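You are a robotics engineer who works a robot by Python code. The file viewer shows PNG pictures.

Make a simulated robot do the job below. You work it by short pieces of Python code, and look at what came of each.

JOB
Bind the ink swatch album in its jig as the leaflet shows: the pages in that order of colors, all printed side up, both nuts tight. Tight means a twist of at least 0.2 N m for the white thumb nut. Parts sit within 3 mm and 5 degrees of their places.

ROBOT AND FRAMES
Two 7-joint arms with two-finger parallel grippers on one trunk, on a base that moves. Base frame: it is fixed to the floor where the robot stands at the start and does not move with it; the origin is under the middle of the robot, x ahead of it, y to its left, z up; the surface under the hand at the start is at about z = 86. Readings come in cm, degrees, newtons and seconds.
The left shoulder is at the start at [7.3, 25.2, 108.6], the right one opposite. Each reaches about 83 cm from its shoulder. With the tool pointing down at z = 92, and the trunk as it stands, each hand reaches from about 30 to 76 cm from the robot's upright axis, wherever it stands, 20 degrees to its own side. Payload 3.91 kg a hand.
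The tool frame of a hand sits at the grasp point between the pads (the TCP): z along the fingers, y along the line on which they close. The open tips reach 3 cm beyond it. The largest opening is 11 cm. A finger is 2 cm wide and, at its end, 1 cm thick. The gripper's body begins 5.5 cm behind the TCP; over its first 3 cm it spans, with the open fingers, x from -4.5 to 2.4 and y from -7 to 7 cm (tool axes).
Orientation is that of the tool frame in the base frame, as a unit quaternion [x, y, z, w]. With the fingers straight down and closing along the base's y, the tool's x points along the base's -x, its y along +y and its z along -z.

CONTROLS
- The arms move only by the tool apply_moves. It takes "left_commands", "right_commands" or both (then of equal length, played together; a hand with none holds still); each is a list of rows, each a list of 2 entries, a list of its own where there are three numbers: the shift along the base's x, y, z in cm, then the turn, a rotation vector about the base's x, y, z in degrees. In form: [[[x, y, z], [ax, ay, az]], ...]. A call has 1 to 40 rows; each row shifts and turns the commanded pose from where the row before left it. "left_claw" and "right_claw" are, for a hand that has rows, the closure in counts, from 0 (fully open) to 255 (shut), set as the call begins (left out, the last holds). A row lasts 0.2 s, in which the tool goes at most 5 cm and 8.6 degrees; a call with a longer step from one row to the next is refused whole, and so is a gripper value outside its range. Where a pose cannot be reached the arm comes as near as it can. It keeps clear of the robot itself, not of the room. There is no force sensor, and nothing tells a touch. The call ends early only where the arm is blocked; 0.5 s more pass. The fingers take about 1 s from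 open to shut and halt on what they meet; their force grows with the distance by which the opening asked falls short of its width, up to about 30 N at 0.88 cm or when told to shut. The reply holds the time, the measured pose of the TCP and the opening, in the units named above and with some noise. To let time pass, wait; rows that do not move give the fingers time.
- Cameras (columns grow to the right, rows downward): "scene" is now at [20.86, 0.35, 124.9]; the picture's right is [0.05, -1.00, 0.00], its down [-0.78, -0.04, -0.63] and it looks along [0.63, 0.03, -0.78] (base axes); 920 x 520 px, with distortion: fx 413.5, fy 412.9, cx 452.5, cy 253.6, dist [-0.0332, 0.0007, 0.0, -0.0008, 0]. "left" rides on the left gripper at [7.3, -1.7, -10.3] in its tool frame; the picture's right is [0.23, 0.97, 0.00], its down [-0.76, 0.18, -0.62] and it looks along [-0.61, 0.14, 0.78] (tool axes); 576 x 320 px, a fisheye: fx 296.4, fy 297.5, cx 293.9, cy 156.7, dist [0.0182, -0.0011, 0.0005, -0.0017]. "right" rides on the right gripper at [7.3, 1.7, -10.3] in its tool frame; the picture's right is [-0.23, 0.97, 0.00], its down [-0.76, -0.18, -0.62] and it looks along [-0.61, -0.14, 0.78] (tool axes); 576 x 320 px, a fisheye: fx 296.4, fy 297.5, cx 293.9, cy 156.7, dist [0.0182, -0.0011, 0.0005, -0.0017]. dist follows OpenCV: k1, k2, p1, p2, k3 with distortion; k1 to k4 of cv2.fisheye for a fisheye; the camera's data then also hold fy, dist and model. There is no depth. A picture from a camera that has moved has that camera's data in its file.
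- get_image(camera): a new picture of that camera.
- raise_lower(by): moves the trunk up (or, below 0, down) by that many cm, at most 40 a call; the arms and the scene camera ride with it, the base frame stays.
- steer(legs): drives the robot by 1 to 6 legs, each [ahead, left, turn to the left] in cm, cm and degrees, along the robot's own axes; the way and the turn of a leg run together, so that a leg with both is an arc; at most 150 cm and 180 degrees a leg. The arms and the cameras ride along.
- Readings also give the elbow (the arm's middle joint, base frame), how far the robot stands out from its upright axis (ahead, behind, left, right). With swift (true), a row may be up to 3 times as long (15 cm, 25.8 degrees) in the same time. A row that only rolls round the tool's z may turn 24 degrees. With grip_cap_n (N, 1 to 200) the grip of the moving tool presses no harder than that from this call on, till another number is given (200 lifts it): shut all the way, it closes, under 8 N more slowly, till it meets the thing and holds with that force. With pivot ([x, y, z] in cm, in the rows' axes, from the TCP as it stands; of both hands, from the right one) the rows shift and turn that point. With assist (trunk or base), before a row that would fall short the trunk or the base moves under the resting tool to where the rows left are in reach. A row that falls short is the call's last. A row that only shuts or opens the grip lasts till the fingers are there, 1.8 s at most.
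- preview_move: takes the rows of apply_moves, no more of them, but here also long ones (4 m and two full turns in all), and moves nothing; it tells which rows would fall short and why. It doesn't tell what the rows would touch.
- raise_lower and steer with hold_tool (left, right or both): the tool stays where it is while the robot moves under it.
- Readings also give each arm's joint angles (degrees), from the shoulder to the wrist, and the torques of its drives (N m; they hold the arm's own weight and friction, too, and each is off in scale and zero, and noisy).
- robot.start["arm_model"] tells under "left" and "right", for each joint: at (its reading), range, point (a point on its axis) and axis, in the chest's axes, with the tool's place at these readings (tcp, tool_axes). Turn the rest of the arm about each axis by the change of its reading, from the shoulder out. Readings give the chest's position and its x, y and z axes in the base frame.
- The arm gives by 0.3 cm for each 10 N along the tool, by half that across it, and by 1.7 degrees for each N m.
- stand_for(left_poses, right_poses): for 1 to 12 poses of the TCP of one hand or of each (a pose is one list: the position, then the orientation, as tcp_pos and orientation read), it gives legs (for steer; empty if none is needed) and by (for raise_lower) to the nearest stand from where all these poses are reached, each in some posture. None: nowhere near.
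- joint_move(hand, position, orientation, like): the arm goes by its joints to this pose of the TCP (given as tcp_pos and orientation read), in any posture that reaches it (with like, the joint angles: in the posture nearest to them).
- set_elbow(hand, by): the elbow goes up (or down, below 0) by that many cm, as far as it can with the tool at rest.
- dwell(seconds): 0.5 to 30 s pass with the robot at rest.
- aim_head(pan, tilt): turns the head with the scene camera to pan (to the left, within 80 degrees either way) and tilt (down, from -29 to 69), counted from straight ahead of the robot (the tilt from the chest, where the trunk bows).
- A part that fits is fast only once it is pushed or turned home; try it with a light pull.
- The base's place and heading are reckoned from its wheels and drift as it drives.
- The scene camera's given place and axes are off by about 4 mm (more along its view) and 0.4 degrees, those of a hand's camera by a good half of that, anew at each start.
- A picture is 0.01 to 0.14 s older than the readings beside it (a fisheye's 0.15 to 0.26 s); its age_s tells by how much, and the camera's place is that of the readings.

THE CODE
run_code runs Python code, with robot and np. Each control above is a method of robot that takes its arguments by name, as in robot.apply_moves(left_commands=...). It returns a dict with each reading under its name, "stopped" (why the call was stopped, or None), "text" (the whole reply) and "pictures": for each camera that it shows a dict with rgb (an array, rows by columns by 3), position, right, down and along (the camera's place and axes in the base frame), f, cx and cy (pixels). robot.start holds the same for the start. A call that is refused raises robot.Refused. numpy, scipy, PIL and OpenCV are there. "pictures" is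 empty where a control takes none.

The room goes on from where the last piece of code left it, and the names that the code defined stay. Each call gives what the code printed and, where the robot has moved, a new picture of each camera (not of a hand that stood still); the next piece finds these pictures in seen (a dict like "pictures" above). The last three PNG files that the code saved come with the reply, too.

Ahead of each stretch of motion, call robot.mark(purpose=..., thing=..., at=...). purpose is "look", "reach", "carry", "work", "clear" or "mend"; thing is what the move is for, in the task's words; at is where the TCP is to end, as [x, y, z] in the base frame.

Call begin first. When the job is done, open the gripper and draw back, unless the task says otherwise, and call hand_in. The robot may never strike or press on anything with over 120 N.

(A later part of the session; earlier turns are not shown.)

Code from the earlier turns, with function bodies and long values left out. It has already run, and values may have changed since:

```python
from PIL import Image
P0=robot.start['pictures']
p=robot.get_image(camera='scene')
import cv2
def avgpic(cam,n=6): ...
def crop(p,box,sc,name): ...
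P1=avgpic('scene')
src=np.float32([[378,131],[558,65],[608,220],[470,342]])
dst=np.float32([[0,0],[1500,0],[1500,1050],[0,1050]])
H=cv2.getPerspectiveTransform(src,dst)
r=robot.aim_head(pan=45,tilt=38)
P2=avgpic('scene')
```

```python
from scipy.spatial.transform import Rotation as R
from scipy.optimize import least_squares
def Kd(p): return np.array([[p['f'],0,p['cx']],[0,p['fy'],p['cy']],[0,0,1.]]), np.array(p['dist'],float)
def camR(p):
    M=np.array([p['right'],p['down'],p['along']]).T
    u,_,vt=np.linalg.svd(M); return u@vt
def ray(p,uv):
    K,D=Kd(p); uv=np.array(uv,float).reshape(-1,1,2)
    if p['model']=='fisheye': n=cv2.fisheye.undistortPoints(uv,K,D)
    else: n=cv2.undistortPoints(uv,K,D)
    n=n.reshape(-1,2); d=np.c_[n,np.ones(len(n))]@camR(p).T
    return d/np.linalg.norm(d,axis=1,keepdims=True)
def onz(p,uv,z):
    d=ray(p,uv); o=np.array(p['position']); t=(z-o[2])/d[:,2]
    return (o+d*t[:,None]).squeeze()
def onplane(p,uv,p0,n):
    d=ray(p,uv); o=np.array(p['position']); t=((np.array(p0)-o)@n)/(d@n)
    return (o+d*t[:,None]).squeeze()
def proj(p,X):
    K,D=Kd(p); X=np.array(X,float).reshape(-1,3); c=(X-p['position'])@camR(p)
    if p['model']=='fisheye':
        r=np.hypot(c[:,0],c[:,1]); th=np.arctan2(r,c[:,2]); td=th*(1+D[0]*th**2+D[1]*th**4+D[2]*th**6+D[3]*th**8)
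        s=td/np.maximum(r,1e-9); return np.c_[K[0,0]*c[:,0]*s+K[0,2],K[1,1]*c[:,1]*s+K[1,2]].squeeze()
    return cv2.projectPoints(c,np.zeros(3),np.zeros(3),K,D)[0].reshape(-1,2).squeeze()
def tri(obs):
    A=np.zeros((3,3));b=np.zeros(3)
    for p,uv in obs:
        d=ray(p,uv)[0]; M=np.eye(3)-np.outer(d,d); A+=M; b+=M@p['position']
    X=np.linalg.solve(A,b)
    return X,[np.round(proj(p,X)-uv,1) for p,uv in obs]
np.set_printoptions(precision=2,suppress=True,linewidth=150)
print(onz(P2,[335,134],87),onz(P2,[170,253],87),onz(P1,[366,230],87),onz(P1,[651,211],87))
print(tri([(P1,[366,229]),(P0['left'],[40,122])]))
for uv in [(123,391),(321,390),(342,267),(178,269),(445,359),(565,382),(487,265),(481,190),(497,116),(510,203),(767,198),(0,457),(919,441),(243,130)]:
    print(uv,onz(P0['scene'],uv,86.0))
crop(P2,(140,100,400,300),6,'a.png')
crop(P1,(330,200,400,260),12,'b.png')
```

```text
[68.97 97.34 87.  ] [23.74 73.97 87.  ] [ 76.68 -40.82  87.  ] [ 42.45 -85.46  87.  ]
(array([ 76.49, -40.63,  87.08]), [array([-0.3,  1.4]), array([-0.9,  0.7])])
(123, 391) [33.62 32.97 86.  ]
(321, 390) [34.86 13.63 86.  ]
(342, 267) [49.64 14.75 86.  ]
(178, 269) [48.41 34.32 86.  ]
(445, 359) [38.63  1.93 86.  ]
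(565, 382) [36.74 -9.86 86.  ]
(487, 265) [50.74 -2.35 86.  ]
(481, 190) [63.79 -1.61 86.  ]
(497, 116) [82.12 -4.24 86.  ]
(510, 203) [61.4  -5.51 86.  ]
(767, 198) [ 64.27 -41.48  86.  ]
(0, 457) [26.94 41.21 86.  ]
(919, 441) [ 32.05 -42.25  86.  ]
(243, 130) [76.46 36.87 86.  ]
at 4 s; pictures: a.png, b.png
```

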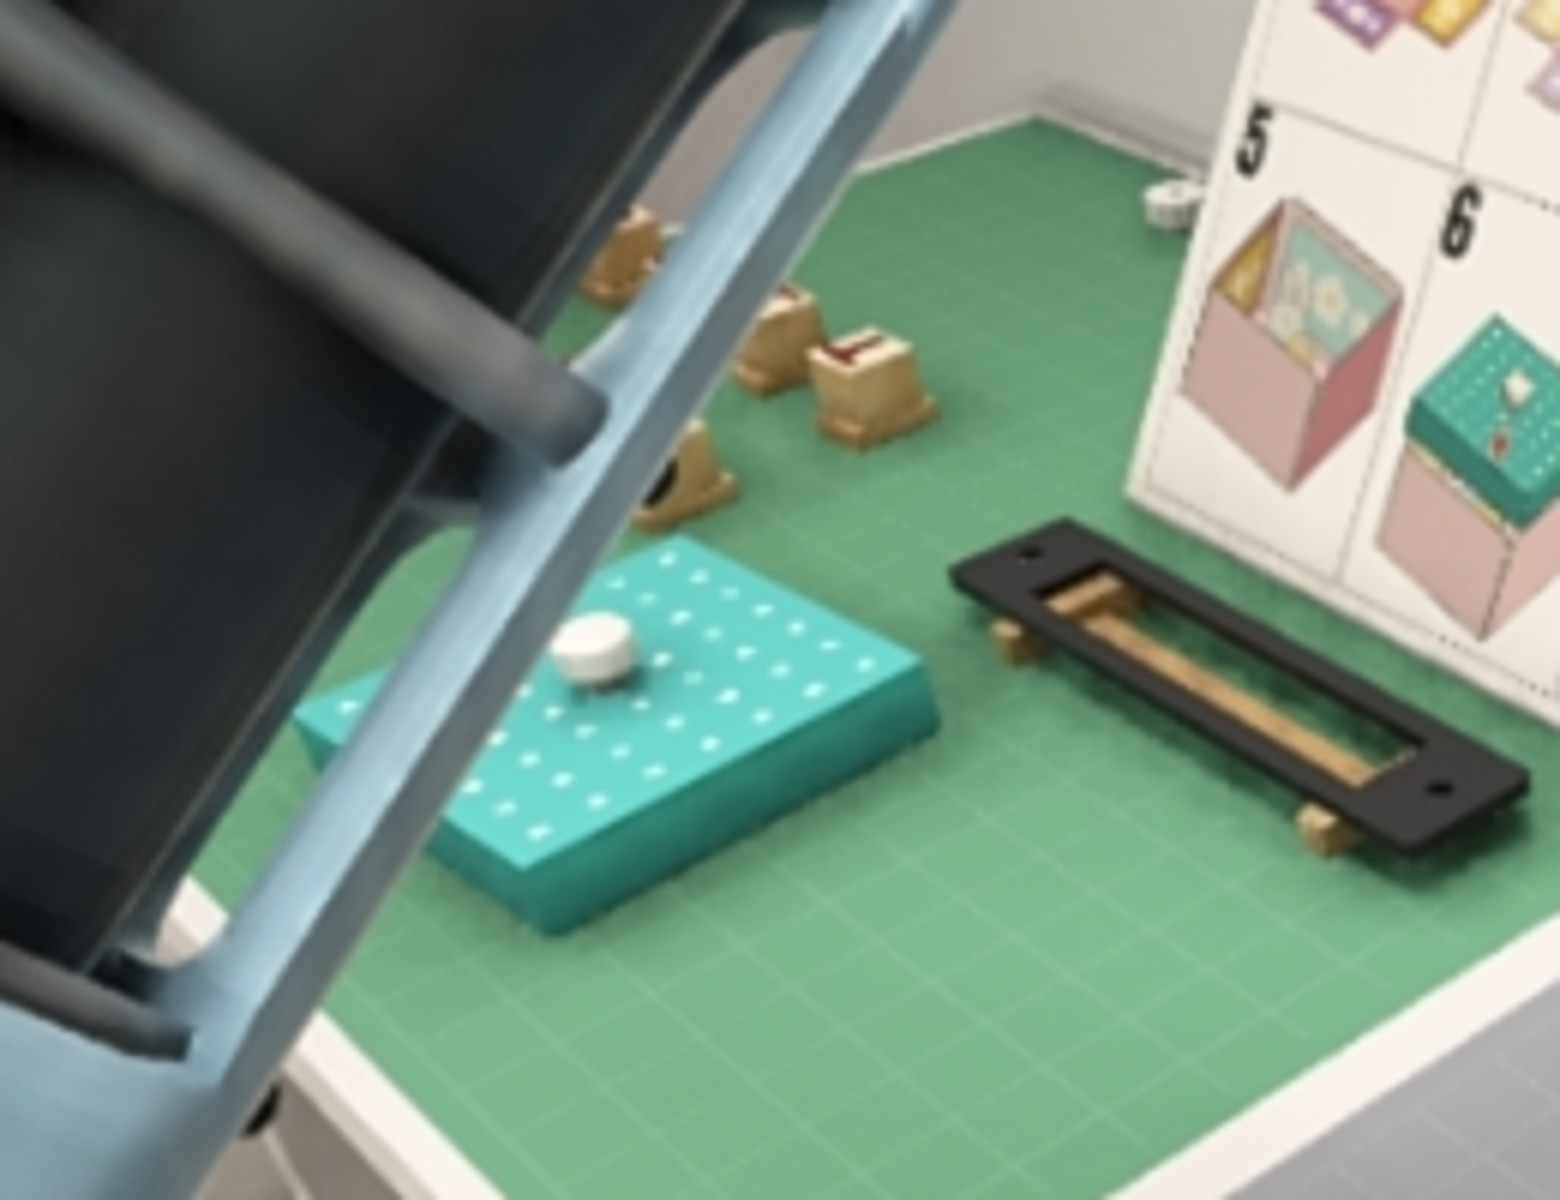

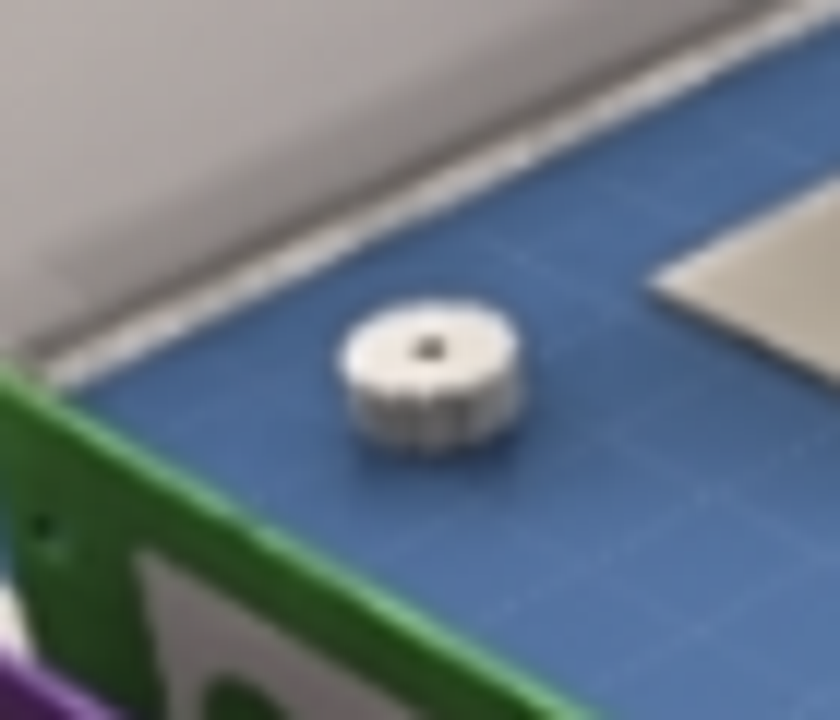

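```python
robot.mark(purpose="look", thing="jig and pages", at=[39.19,-18.21,114.39])
r=robot.aim_head(pan=8,tilt=50)
P3=avgpic('scene',8)
print({k:v for k,v in P3.items() if k!='rgb'})
crop(P3,(140,240,420,440),6,'a.png')
crop(P3,(500,100,830,320),5,'b.png')
crop(P2,(390,295,480,385),14,'c.png')
```

```text
{'position': array([ 20.89,   1.09, 125.04]), 'right': array([ 0.14, -0.99,  0.  ]), 'down': array([-0.76, -0.11, -0.64]), 'along': array([ 0.64,  0.09, -0.77]), 'f': 413.5, 'cx': 452.5, 'cy': 253.6, 'fy': 412.9, 'dist': array([-0.03,  0.  ,  0.  , -0.  ,  0.  ]), 'model': 'radial', 'age_s': 0.139}
at 5 s; pictures: scene, a.png, b.png, c.png
```

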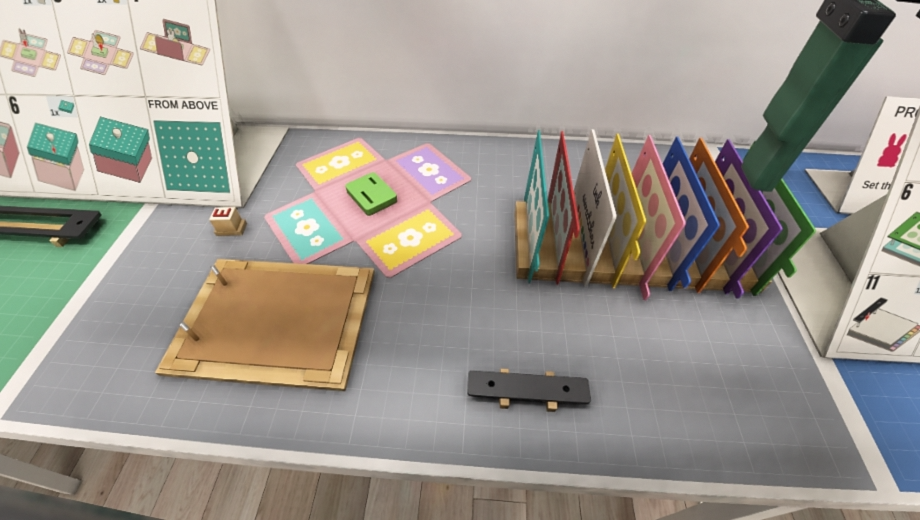

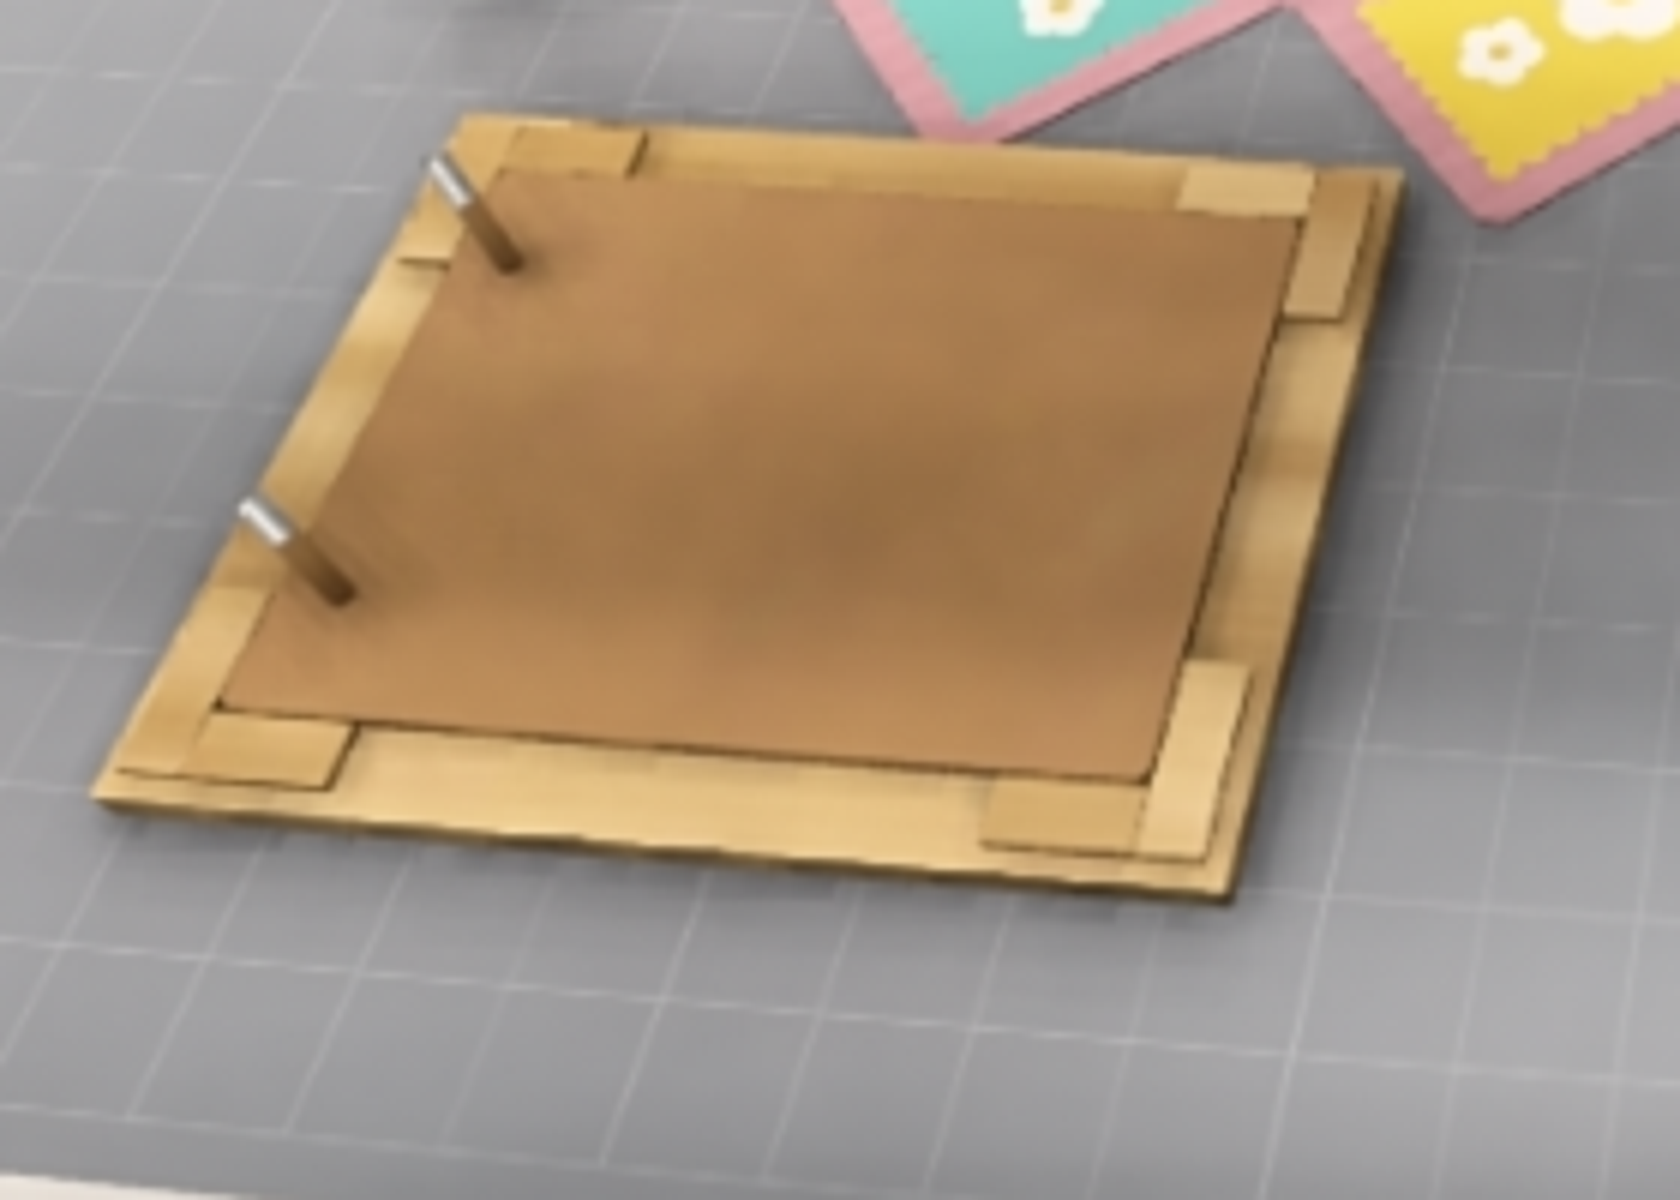

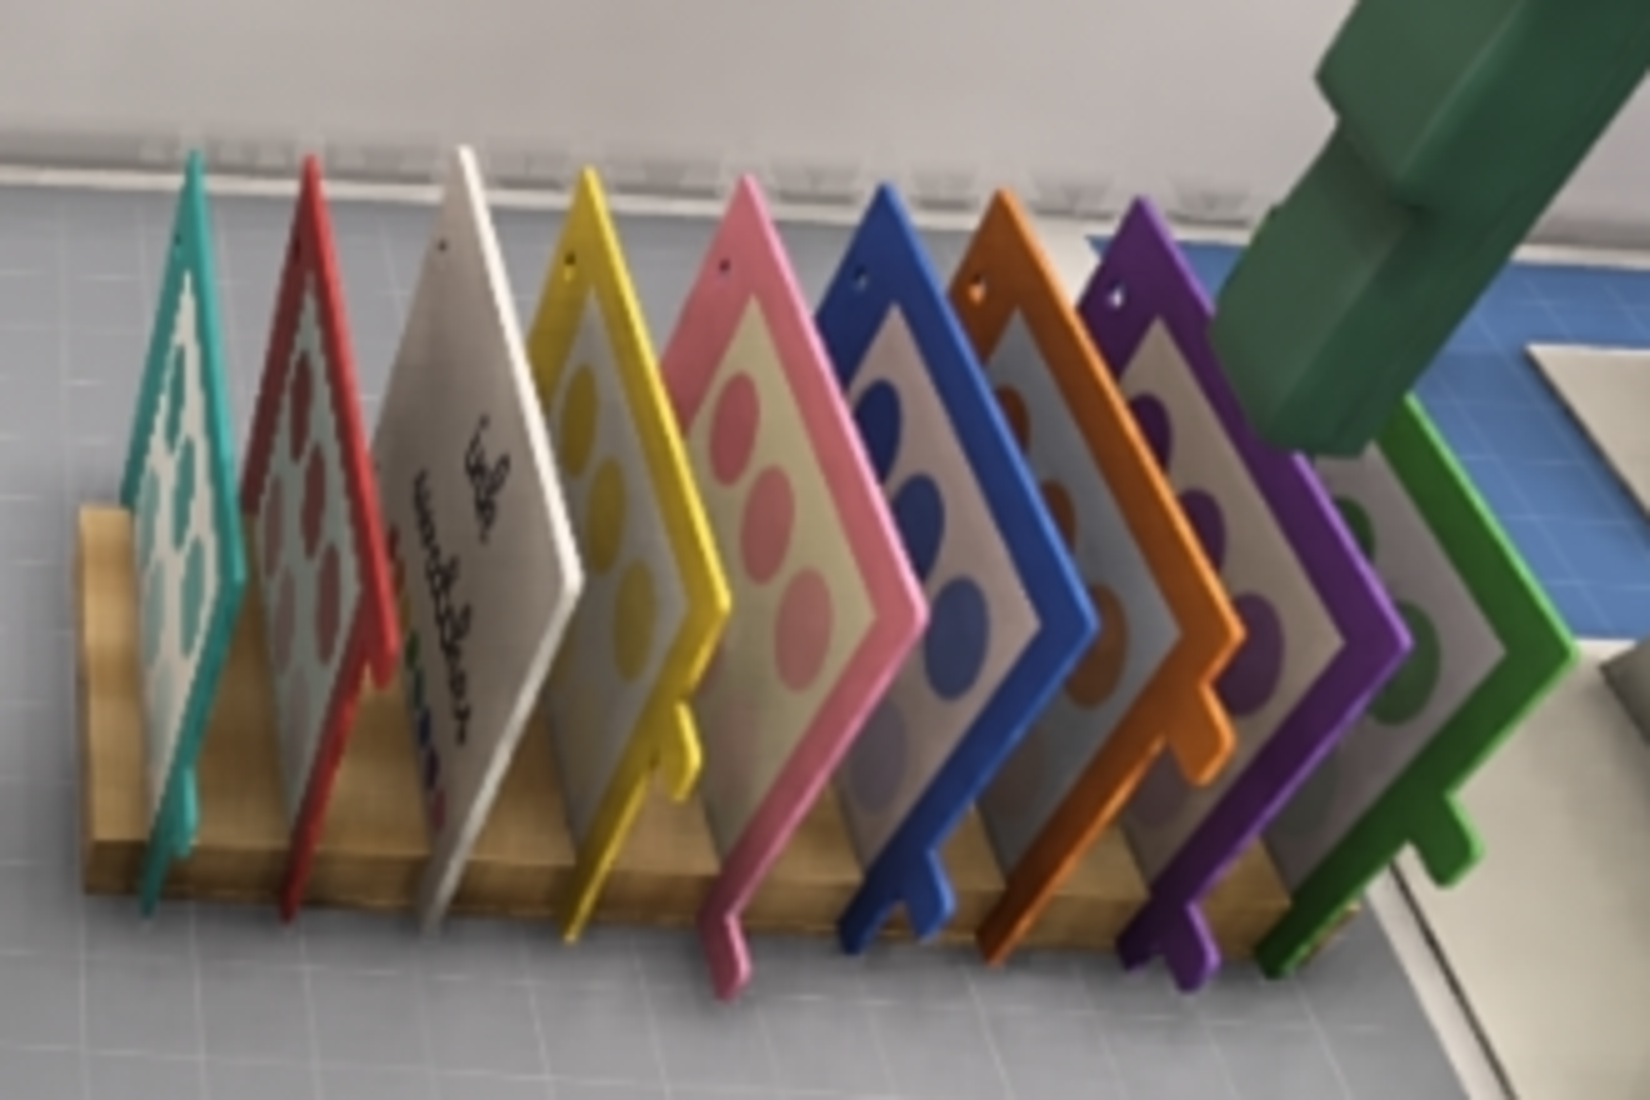

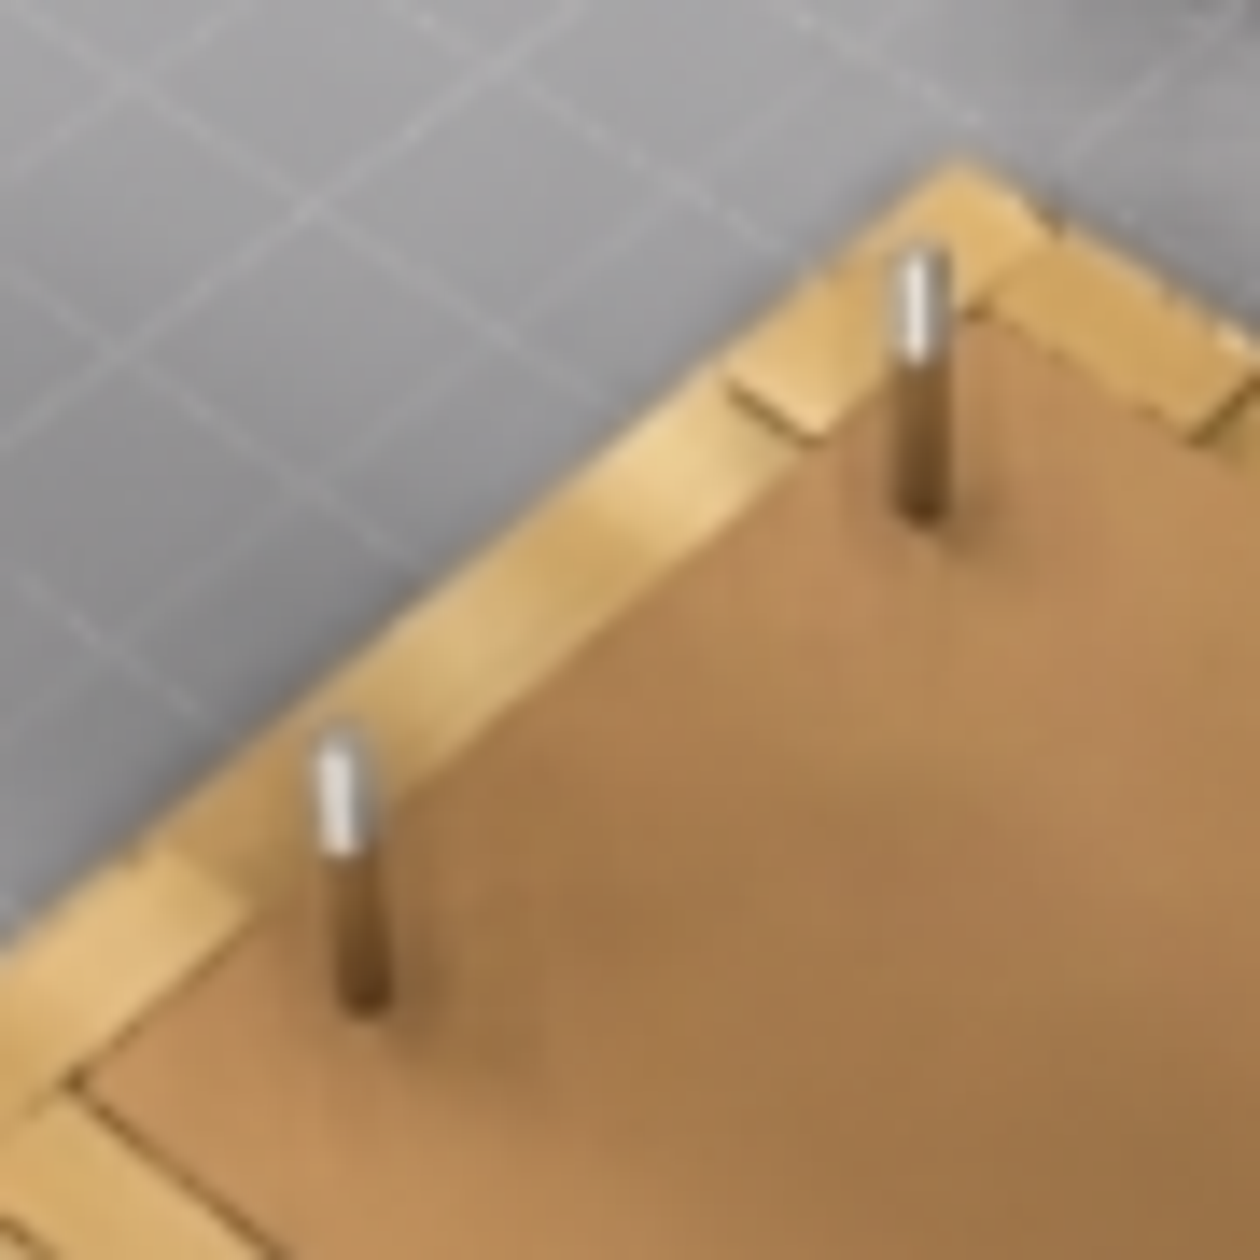

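```python
def cuv(pts,box,sc): 
    pts=np.array(pts,float); return np.array(box[:2])+(pts+0.5)/sc-0.5
PL=avgpic('left',6); PR=avgpic('right',6)
crop(PL,(310,0,470,70),10,'a.png')
crop(PL,(10,0,220,130),8,'b.png')
crop(PR,(210,55,450,225),7,'c.png')
cov=cuv([(220,708),(1148,778),(1301,219),(500,175)],(140,240),6)
for z in (86.5,87):
    X=onz(P3,cov,z); print(X,[np.linalg.norm(X[i]-X[(i+1)%4]) for i in range(4)])
    B=onz(P3,cuv([(342,595),(511,263)],(140,240),6),z); print(B,np.linalg.norm(B[0]-B[1]))
    B=onz(P2,cuv([(365,1000),(922,505)],(390,295),14),z); print(B,np.linalg.norm(B[0]-B[1]))
    for b,t in zip(B,cuv([(338,742),(920,255)],(390,295),14)):
        d=b-P2['position']; d[2]=0; d/=np.linalg.norm(d)
        print(onplane(P2,t,b,d))
```

```text
[[35.25 31.53 86.5 ]
 [36.41 15.44 86.5 ]
 [47.95 16.25 86.5 ]
 [46.73 32.39 86.5 ]] [np.float64(16.124614284455753), np.float64(11.562732131382104), np.float64(16.182539236245823), np.float64(11.507662291498413)]
[[37.57 30.57 86.5 ]
 [44.74 31.1  86.5 ]] 7.184919134190959
[[37.54 30.48 86.5 ]
 [44.74 31.03 86.5 ]] 7.215960224840246
[37.52 30.5  89.87]
[44.72 31.05 89.77]
[[35.07 31.13 87.  ]
 [36.21 15.26 87.  ]
 [47.6  16.05 87.  ]
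 [46.39 31.98 87.  ]] [np.float64(15.915421052950094), np.float64(11.412722633050727), np.float64(15.972594513409213), np.float64(11.358367243606635)]
[[37.35 30.19 87.  ]
 [44.43 30.71 87.  ]] 7.091705341583394
[[37.32 30.18 87.  ]
 [44.42 30.72 87.  ]] 7.126365486513444
[37.29 30.2  90.33]
[44.4  30.74 90.23]
at 5 s; pictures: a.png, b.png, c.png
```

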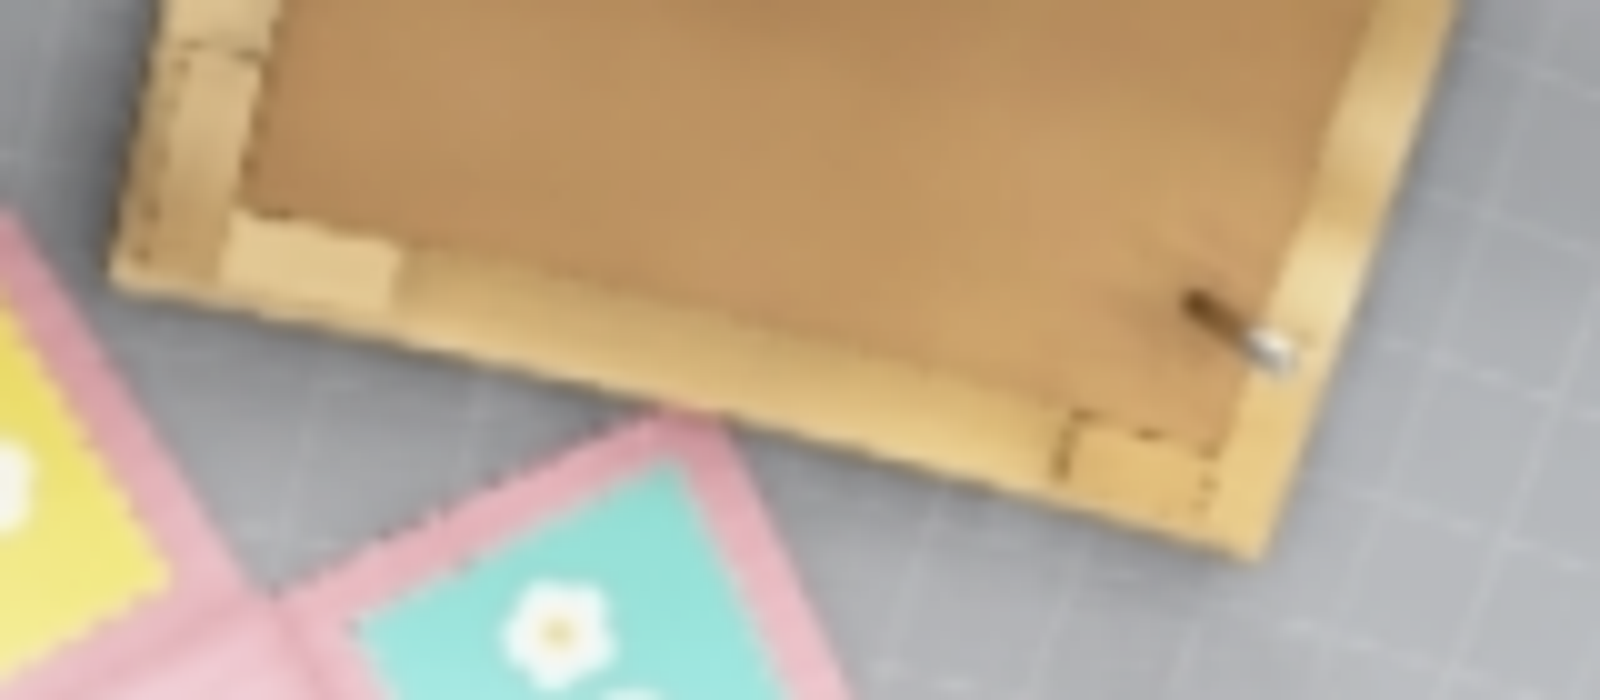

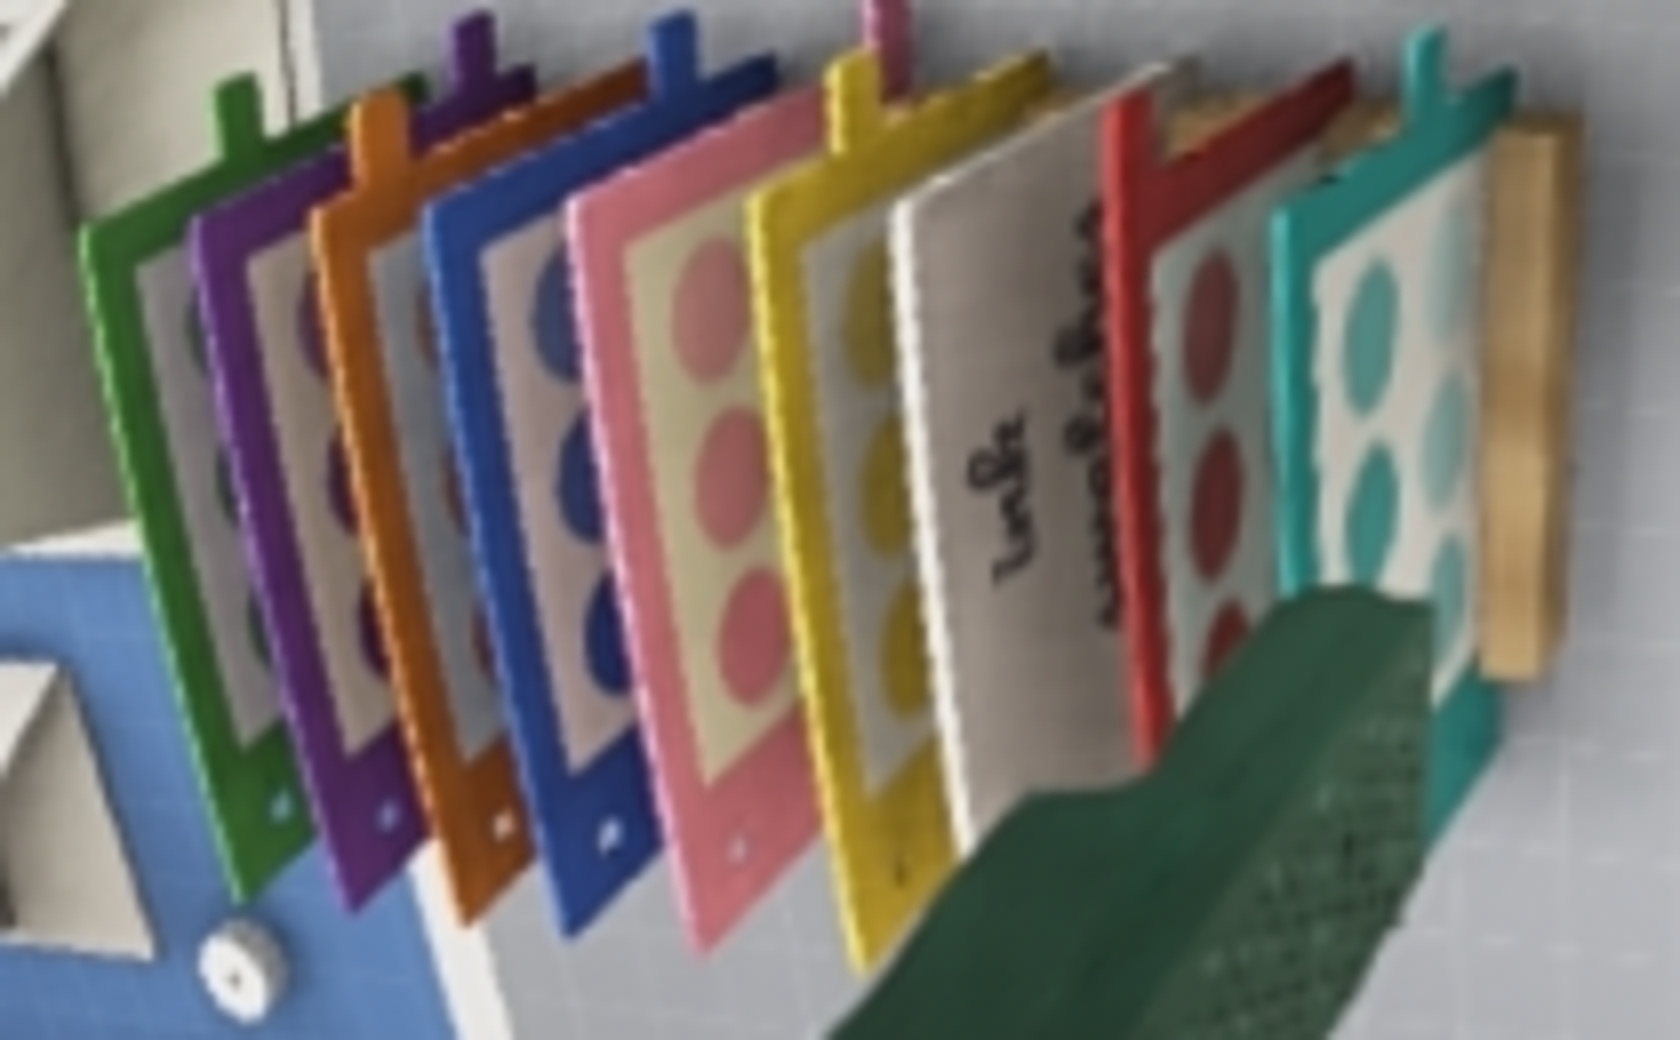

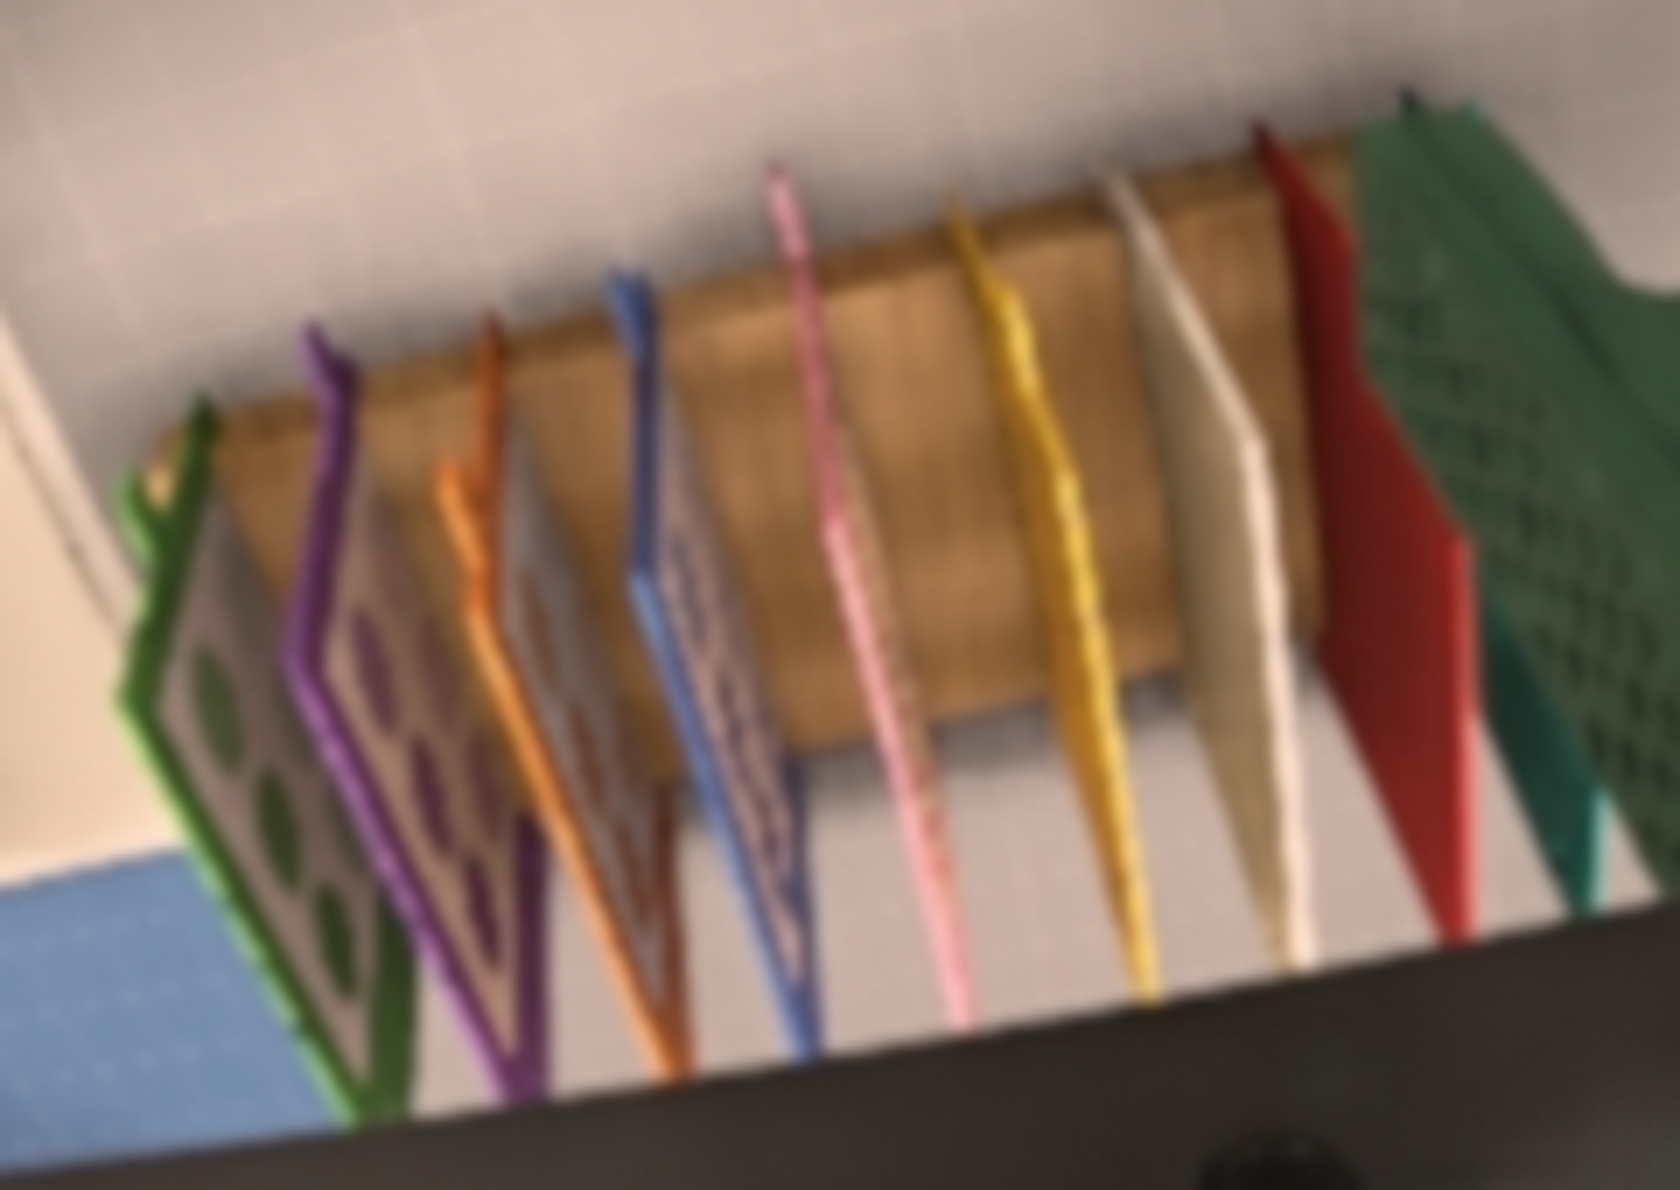

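```python
names=['teal','red','cover','yellow','pink','blue','orange','purple','green']
S={'ft':dict(zip(names,[(194,150),(311,157),(464,147),(588,168),(747,175),(885,184),(1003,190),(1142,198)])),
   'nt':dict(teal=(238,580),cover=(575,578),yellow=(723,603),pink=(922,615),blue=(1092,625),orange=(1238,633),purple=(1405,643),green=(1574,655)),
   'nb':dict(teal=(146,915),red=(288,920),cover=(428,933),yellow=(571,941),blue=(850,953),orange=(990,963),purple=(1130,968),green=(1278,976)),
   'h':dict(zip(names,[(179,240),(297,246),(442,245),(570,263),(725,267),(859,276),(977,287),(1117,294)]))}
L={'nt':dict(teal=(1279,210),cover=(900,205),yellow=(755,198),pink=(574,198),blue=(430,207),orange=(317,212),purple=(194,218),green=(86,228)),
   'ft':dict(yellow=(860,972),pink=(703,955),blue=(568,938),orange=(466,928),purple=(351,913),green=(243,905)),
   'nb':dict(teal=(1514,68),red=(1349,61),cover=(1192,60),yellow=(1046,52),blue=(772,54),purple=(530,66),green=(420,75)),
   'h':dict(yellow=(900,872),pink=(738,848),blue=(611,835),orange=(505,825),purple=(389,817),green=(283,805))}
Rr={'nt':dict(cover=(1253,440),yellow=(1065,480),pink=(833,525),blue=(641,572),orange=(478,608),purple=(297,660),green=(130,695)),
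    'nb':dict(teal=(1406,90),red=(1258,122),cover=(1105,165),yellow=(952,195),orange=(490,315),green=(205,397)),'ft':{},'h':{}}
OBS={}
for k in ['nt','nb','ft','h']:
    for n in names:
        o=[]
        if n in S[k]: o.append((P3,cuv(S[k][n],(500,100),5)))
        if n in L[k]: o.append((PL,cuv(L[k][n],(10,0),8)))
        if n in Rr[k]: o.append((PR,cuv(Rr[k][n],(210,55),7)))
        if len(o)>1: 
            OBS[k,n]=o; print(k,n,*tri(o))
for k,a,b in [('post1b',(511,263),(1193,300)),('post1t',(438,160),(1282,358)),('c3',(1301,219),(243,210)),('c4',(500,175),(1222,445)),('j3',(1403,172),(110,285)),('j4',(463,114),(1260,565))]:
    o=[(P3,cuv(a,(140,240),6)),(PL,cuv(b,(310,0),10))]; OBS[k]=o; print(k,*tri(o))
```

```text
nt teal [49.58 -3.83 97.6 ] [array([-0.,  0.]), array([-0.,  0.])]
nt cover [49.95 -9.99 97.91] [array([-0.3,  2. ]), array([-0.4, -0.4]), array([0.7, 1.9])]
nt yellow [ 50.25 -12.96  97.43] [array([0.1, 1.6]), array([-0.4,  0.3]), array([0.8, 0.8])]
nt pink [ 50.45 -16.69  97.34] [array([-0. ,  2.4]), array([-0.6,  0.2]), array([1.2, 1.5])]
nt blue [ 50.69 -19.89  97.32] [array([-0.2,  2.3]), array([-0.5, -0.1]), array([1. , 1.7])]
nt orange [ 50.84 -22.63  97.31] [array([-0.2,  2.7]), array([-0.6, -0.1]), array([1.2, 2. ])]
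nt purple [ 51.04 -25.8   97.36] [array([0.3, 2.4]), array([-0.6,  0.3]), array([1.2, 1.2])]
nt green [ 51.19 -28.93  97.34] [array([-0.6,  2.5]), array([-0.6, -0.2]), array([1. , 1.9])]
nb teal [49.56 -3.6  86.7 ] [array([-0.4,  0.8]), array([-0.3, -0.3]), array([0.3, 0.9])]
nb red [49.78 -6.8  86.76] [array([-0.4,  1.1]), array([-0.3, -0.4]), array([0.4, 1.2])]
nb cover [ 50.16 -10.05  86.53] [array([-0.3,  0.3]), array([-0.1, -0.2]), array([0. , 0.5])]
nb yellow [ 50.24 -13.23  86.6 ] [array([-0.6,  0.9]), array([-0.4, -0.2]), array([0.2, 0.8])]
nb blue [ 50.6  -19.39  86.95] [array([-0.7,  0.2]), array([-0.5,  0.1])]
nb orange [ 50.91 -22.9   86.58] [array([0.9, 1.4]), array([0.8, 0.9])]
nb purple [ 51.02 -25.68  87.  ] [array([-0.7,  0.2]), array([-0.4,  0.1])]
nb green [ 51.37 -29.33  86.57] [array([-0.4,  1.9]), array([-0.8,  0.1]), array([0.8, 1. ])]
ft yellow [ 64.12 -11.87  97.78] [array([-0.5,  0.3]), array([-0.4,  0.1])]
ft pink [ 64.48 -15.5   97.69] [array([-1. ,  0.6]), array([-0.7,  0.3])]
ft blue [ 64.63 -18.68  97.72] [array([-0.8,  0.4]), array([-0.5,  0.2])]
ft orange [ 64.92 -21.41  97.64] [array([-1. ,  0.6]), array([-0.7,  0.3])]
ft purple [ 65.07 -24.57  97.65] [array([-1.2,  0.7]), array([-0.8,  0.3])]
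h yellow [ 63.22 -11.94  95.8 ] [array([-0.5,  0.2]), array([-0.3,  0.1])]
h pink [ 63.05 -15.33  96.17] [array([-0.7,  0.4]), array([-0.5,  0.2])]
h blue [ 63.3  -18.45  96.08] [array([-0.8,  0.4]), array([-0.6,  0.2])]
h orange [ 63.61 -21.31  95.88] [array([-0.7,  0.4]), array([-0.5,  0.2])]
h purple [ 63.94 -24.61  95.81] [array([-0.9,  0.5]), array([-0.6,  0.2])]
post1b [44.19 30.34 87.4 ] [array([ 0.6, -0. ]), array([ 0.4, -0. ])]
post1t [44.17 30.36 90.55] [array([0.2, 0. ]), array([0.1, 0. ])]
c3 [47.43 15.97 87.24] [array([-0.1,  0. ]), array([-0.1,  0. ])]
c4 [46.22 31.79 87.25] [array([-0.1, -0. ]), array([-0.1, -0. ])]
j3 [49.1  14.47 86.85] [array([-0.1,  0. ]), array([-0.1,  0. ])]
j4 [47.91 33.63 86.77] [array([0.5, 0. ]), array([0.3, 0. ])]
at 5 s; pictures: none, as the robot has not moved
```

```python
AM=robot.start['arm_model']
def fk(hand,q,chest_p,chest_ax):
    m=AM[hand]; Rm=np.eye(3); t=np.zeros(3); pts=[]; axs=[]
    for i in range(7):
        p=np.array(m['point'][i]); a=np.array(m['axis'][i]); a=a/np.linalg.norm(a)
        pts.append(Rm@p+t); axs.append(Rm@a)
        Ri=R.from_rotvec(a*np.radians(q[i]-m['at'][i])).as_matrix()
        t=Rm@(p-Ri@p)+t; Rm=Rm@Ri
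    tcp=Rm@np.array(m['tcp'])+t; Rt=Rm@np.array(m['tool_axes']).T
    C=np.array(chest_ax).T; cp=np.array(chest_p)
    return C@tcp+cp, C@Rt, np.array(pts)@C.T+cp, np.array(axs)@C.T
st=r
for h in ('left','right'):
    x,Rt,pts,axs=fk(h,st[h+'_joint angles'],st['chest position'],st['chest axes']); print(x,st[h+'_tcp_pos']); print(Rt); print(pts)
def ik(hand,x,Rt,q0,st,w=0.002,elz=None):
    rg=np.array(AM[hand]['range'])
    def f(q):
        xx,RR,pts,_=fk(hand,q,st['chest position'],st['chest axes'])
        e=[xx-x,R.from_matrix(RR@Rt.T).as_rotvec()*30,(q-q0)*w]
        if elz is not None: e.append([(pts[3,2]-elz)*0.05])
        return np.concatenate(e)
    s=least_squares(f,np.clip(q0,rg[:,0]+.1,rg[:,1]-.1),bounds=(rg[:,0],rg[:,1]))
    return s.x,np.linalg.norm(s.fun[:6]),fk(hand,s.x,st['chest position'],st['chest axes'])[2]
def Rz(a): return R.from_euler('z',a,degrees=True).as_matrix()
def Ry(a): return R.from_euler('y',a,degrees=True).as_matrix()
def Rx(a): return R.from_euler('x',a,degrees=True).as_matrix()
# page frame: u (spine->tabs), v (up the page), n (printed side)
def page_rack(yaw=4.5): return Rz(yaw)@np.array([[-1,0,0],[0,0,1],[0,1,0.]]).T
def page_jig(th,yaw=4.1): return Rz(yaw)@Rx(-th)@np.array([[0,-1,0],[1,0,0],[0,0,1.]]).T
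def tool_in_page(phi,up):
    z=np.array([-np.cos(np.radians(phi)),-np.sin(np.radians(phi)),0]); y=np.array([0,0,-1. if up else 1.]); return np.array([np.cross(y,z),y,z]).T
print(page_jig(13))
rng=np.random.default_rng(0)
rg=np.array(AM['right']['range'])
for up in (0,1):
  for phi in (0,15,30):
    print('up',up,'phi',phi)
    for nm,x,Rt in [('teal',[48.5,-3.9,94],page_rack()@tool_in_page(phi,up)),('green',[50,-29,94],page_rack()@tool_in_page(phi,up)),('jig',[43.5,16.3,92.5],page_jig(13)@tool_in_page(phi,up))]:
        sols=[]
        for k in range(7):
            q0=rng.uniform(rg[:,0],rg[:,1]); q0[:4]=[70,50,-20,100]
            q,e,pts=ik('right',np.array(x),Rt,q0,st,elz=105)
            if e<0.2 and not any(np.abs(q-s).max()<40 for s in sols): sols.append(q); print('  ',nm,q.round(0),pts[3],pts[5])
```

```text
[ 46.86  10.01 119.88] [46.75, 10.01, 119.87]
[[-1.  0.  0.]
 [ 0.  1. -0.]
 [-0. -0. -1.]]
[[  7.42  18.19 108.63]
 [  7.42  25.19 108.63]
 [ 15.37  28.95 113.35]
 [ 34.63  34.97 125.38]
 [ 40.09  27.99 130.57]
 [ 46.83  10.05 138.88]
 [ 46.84  10.03 133.37]]
[ 39.32 -18.25 114.49] [39.19, -18.21, 114.39]
[[-1.  0.  0.]
 [ 0.  1. -0.]
 [-0. -0. -1.]]
[[  7.42 -18.21 108.63]
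 [  7.42 -25.21 108.63]
 [ 14.53 -31.7  111.28]
 [ 32.43 -44.71 119.15]
 [ 36.31 -36.95 124.66]
 [ 39.32 -18.25 133.49]
 [ 39.32 -18.26 127.98]]
[[ 0.07  1.   -0.02]
 [-0.97  0.07  0.22]
 [ 0.22  0.    0.97]]
up 0 phi 0
   teal [ 114.   18. -115.  129.  164.  110.  -72.] [ 39.59 -32.89 103.83] [29.56 -5.4  94.  ]
   teal [ 144.   -5. -140.  129. -164.  110.  -30.] [ 38.61 -20.16 119.51] [29.54 -5.35 93.98]
   teal [ 114.   18. -115.  129.  -16. -110.  107.] [ 39.57 -32.92 103.77] [29.56 -5.4  94.01]
   green [ 94.  75. -95. 139. 144.  64. -74.] [ 17.44 -56.63 103.21] [ 31.06 -30.5   94.  ]
   green [ 94.  75. -96. 139. -36. -64. 107.] [ 17.48 -56.62 103.27] [ 31.06 -30.5   94.02]
   green [  33.  -23.   25.  139. -146.   58.  135.] [ 11.3  -13.39  77.61] [ 31.07 -30.5   94.02]
   jig [ 113.   17. -101.  101.  -20.    8. -172.] [ 39.78 -31.85 103.56] [44.83 -2.16 96.78]
   jig [111.  17. -99. 101. 146.  -9.  21.] [ 39.57 -32.02 102.56] [44.83 -2.17 96.77]
   jig [ 117.   15. -107.  101.   18.    8.  153.] [ 40.16 -31.3  105.83] [44.83 -2.16 96.77]
up 0 phi 15
   teal [ 114.   21. -105.  132.    2. -105.  103.] [ 39.27 -34.35 104.34] [30.21 -5.35 98.93]
   teal [ 26. -23. -33. 132. -38. -61.   4.] [  7.68 -10.71  78.52] [30.21 -5.35 98.93]
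   teal [  29.  -20.  -34.  132.  142.   64. -172.] [  8.92 -12.49  77.76] [30.21 -5.3  98.93]
   green [ 90.  77. -81. 142.  -7. -60.  90.] [ 16.66 -56.96 103.78] [ 31.71 -30.45  98.93]
   jig [111.  13. -98.  88. 164. -32.   4.] [ 39.98 -29.84 102.72] [49.69 -1.18 96.62]
   jig [ 122.   10. -113.   88. -164.  -32.  -20.] [ 40.7  -28.23 108.45] [49.69 -1.19 96.6 ]
   jig [ 109.   13.  -95.   88.  -22.   33. -172.] [ 39.73 -29.98 101.56] [49.69 -1.18 96.64]
   jig [ 117.   12. -106.   88.   -0.   31.  172.] [ 40.45 -29.24 105.57] [49.69 -1.18 96.62]
up 0 phi 30
   teal [ 115.   23.  -95.  131.   22. -101.   99.] [ 39.1  -35.22 105.02] [ 32.11  -5.2  103.51]
   teal [  63.    5.  -50.  131.  164.  105. -140.] [ 26.64 -25.87  81.3 ] [ 32.08  -5.13 103.5 ]
   teal [ 114.   23.  -95.  131. -158.  101.  -81.] [ 39.08 -35.23 104.9 ] [ 32.1  -5.2 103.5]
   green [ 94.  76. -73. 141.  22. -64.  74.] [ 17.68 -56.73 104.41] [ 33.6  -30.3  103.51]
   jig [109.   6. -96.  73. 164. -56.   3.] [ 40.12 -25.94 101.8 ] [54.13  0.99 96.19]
   jig [ 124.    2. -118.   73. -164.  -56.  -17.] [ 40.8  -23.72 109.  ] [54.13  0.99 96.18]
   jig [ 117.    5. -108.   73.    1.   54.  172.] [ 40.71 -25.12 105.74] [54.13  0.99 96.2 ]
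up 1 phi 0
   teal [ 114.   18. -115.  129.  164.  110.  108.] [ 39.59 -32.87 103.82] [29.56 -5.39 93.99]
   teal [  19.  -22.  -31.  129.  -40.  -36. -172.] [  3.62 -11.48  78.4 ] [29.55 -5.33 93.98]
   teal [ 116.   17. -116.  129.  -15. -111.  -71.] [ 39.77 -32.53 104.56] [29.56 -5.38 94.  ]
   green [ 24.   5.   9. 139.  20. -43. 172.] [  6.46 -28.82  75.42] [ 31.06 -30.5   93.99]
   green [ 93.  75. -94. 139. 144.  64. 106.] [ 17.4  -56.62 103.11] [ 31.06 -30.49  93.99]
   green [  99.   75. -100.  139.  -36.  -65.  -72.] [ 17.83 -56.59 103.8 ] [ 31.06 -30.48  94.  ]
   green [  23.   10.    7.  139. -164.   42.   -1.] [  6.13 -31.33  75.8 ] [ 31.06 -30.54  93.99]
   jig [ 118.   15. -108.  101.   27.    8.  -35.] [ 40.23 -31.12 106.42] [44.82 -2.16 96.78]
   jig [ 112.   17. -100.  101.  -26.    8.   14.] [ 39.7  -31.93 103.17] [44.81 -2.16 96.79]
   jig [ 108.   17.  -96.  101.  132.  -11. -147.] [ 39.26 -32.19 101.27] [44.81 -2.16 96.79]
up 1 phi 15
   teal [ 85.  22. -79. 132. 164. 102.  73.] [ 33.7  -34.77  90.33] [30.17 -5.31 98.84]
   teal [ 115.   21. -105.  132.    3. -105.  -76.] [ 39.35 -34.24 104.68] [30.21 -5.33 98.92]
   teal [ 134.   12. -122.  132. -164.  102.  126.] [ 39.91 -29.85 114.91] [30.2  -5.29 98.94]
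   green [ 93.  77. -84. 142.  -7. -61. -89.] [ 16.8  -56.96 104.11] [ 31.7  -30.43  98.92]
   green [ 33.   2.  11. 142.  17. -71. 172.] [ 11.8  -27.24  75.56] [ 31.71 -30.45  98.92]
   jig [ 115.   12. -103.   88.   -7.   31.   -3.] [ 40.29 -29.53 104.46] [49.68 -1.18 96.64]
   jig [ 109.   13.  -95.   88.  158.  -33. -172.] [ 39.73 -29.99 101.56] [49.68 -1.18 96.64]
up 1 phi 30
   teal [ 63.   5. -50. 131. 164. 105.  40.] [ 26.64 -25.88  81.3 ] [ 32.07  -5.12 103.49]
   teal [ 113.   23.  -93.  131. -159.  102.   97.] [ 38.96 -35.27 104.09] [ 32.09  -5.19 103.49]
   green [  53.  -23.   25.  141.    2. -100.  145.] [ 21.52 -13.37  80.74] [ 33.61 -30.31 103.53]
   green [  93.   76.  -72.  141.   22.  -64. -106.] [ 17.69 -56.72 104.35] [ 33.6  -30.29 103.5 ]
   green [  92.   75.  -71.  141. -158.   64.   74.] [ 17.65 -56.71 104.16] [ 33.59 -30.28 103.49]
   jig [112.   6. -99.  73. -11.  55.  -0.] [ 40.34 -25.81 102.91] [54.11  0.99 96.22]
   jig [ 105.    7.  -89.   73.  155.  -57. -172.] [ 39.59 -26.04  99.61] [54.11  0.99 96.22]
at 5 s; pictures: none, as the robot has not moved
```

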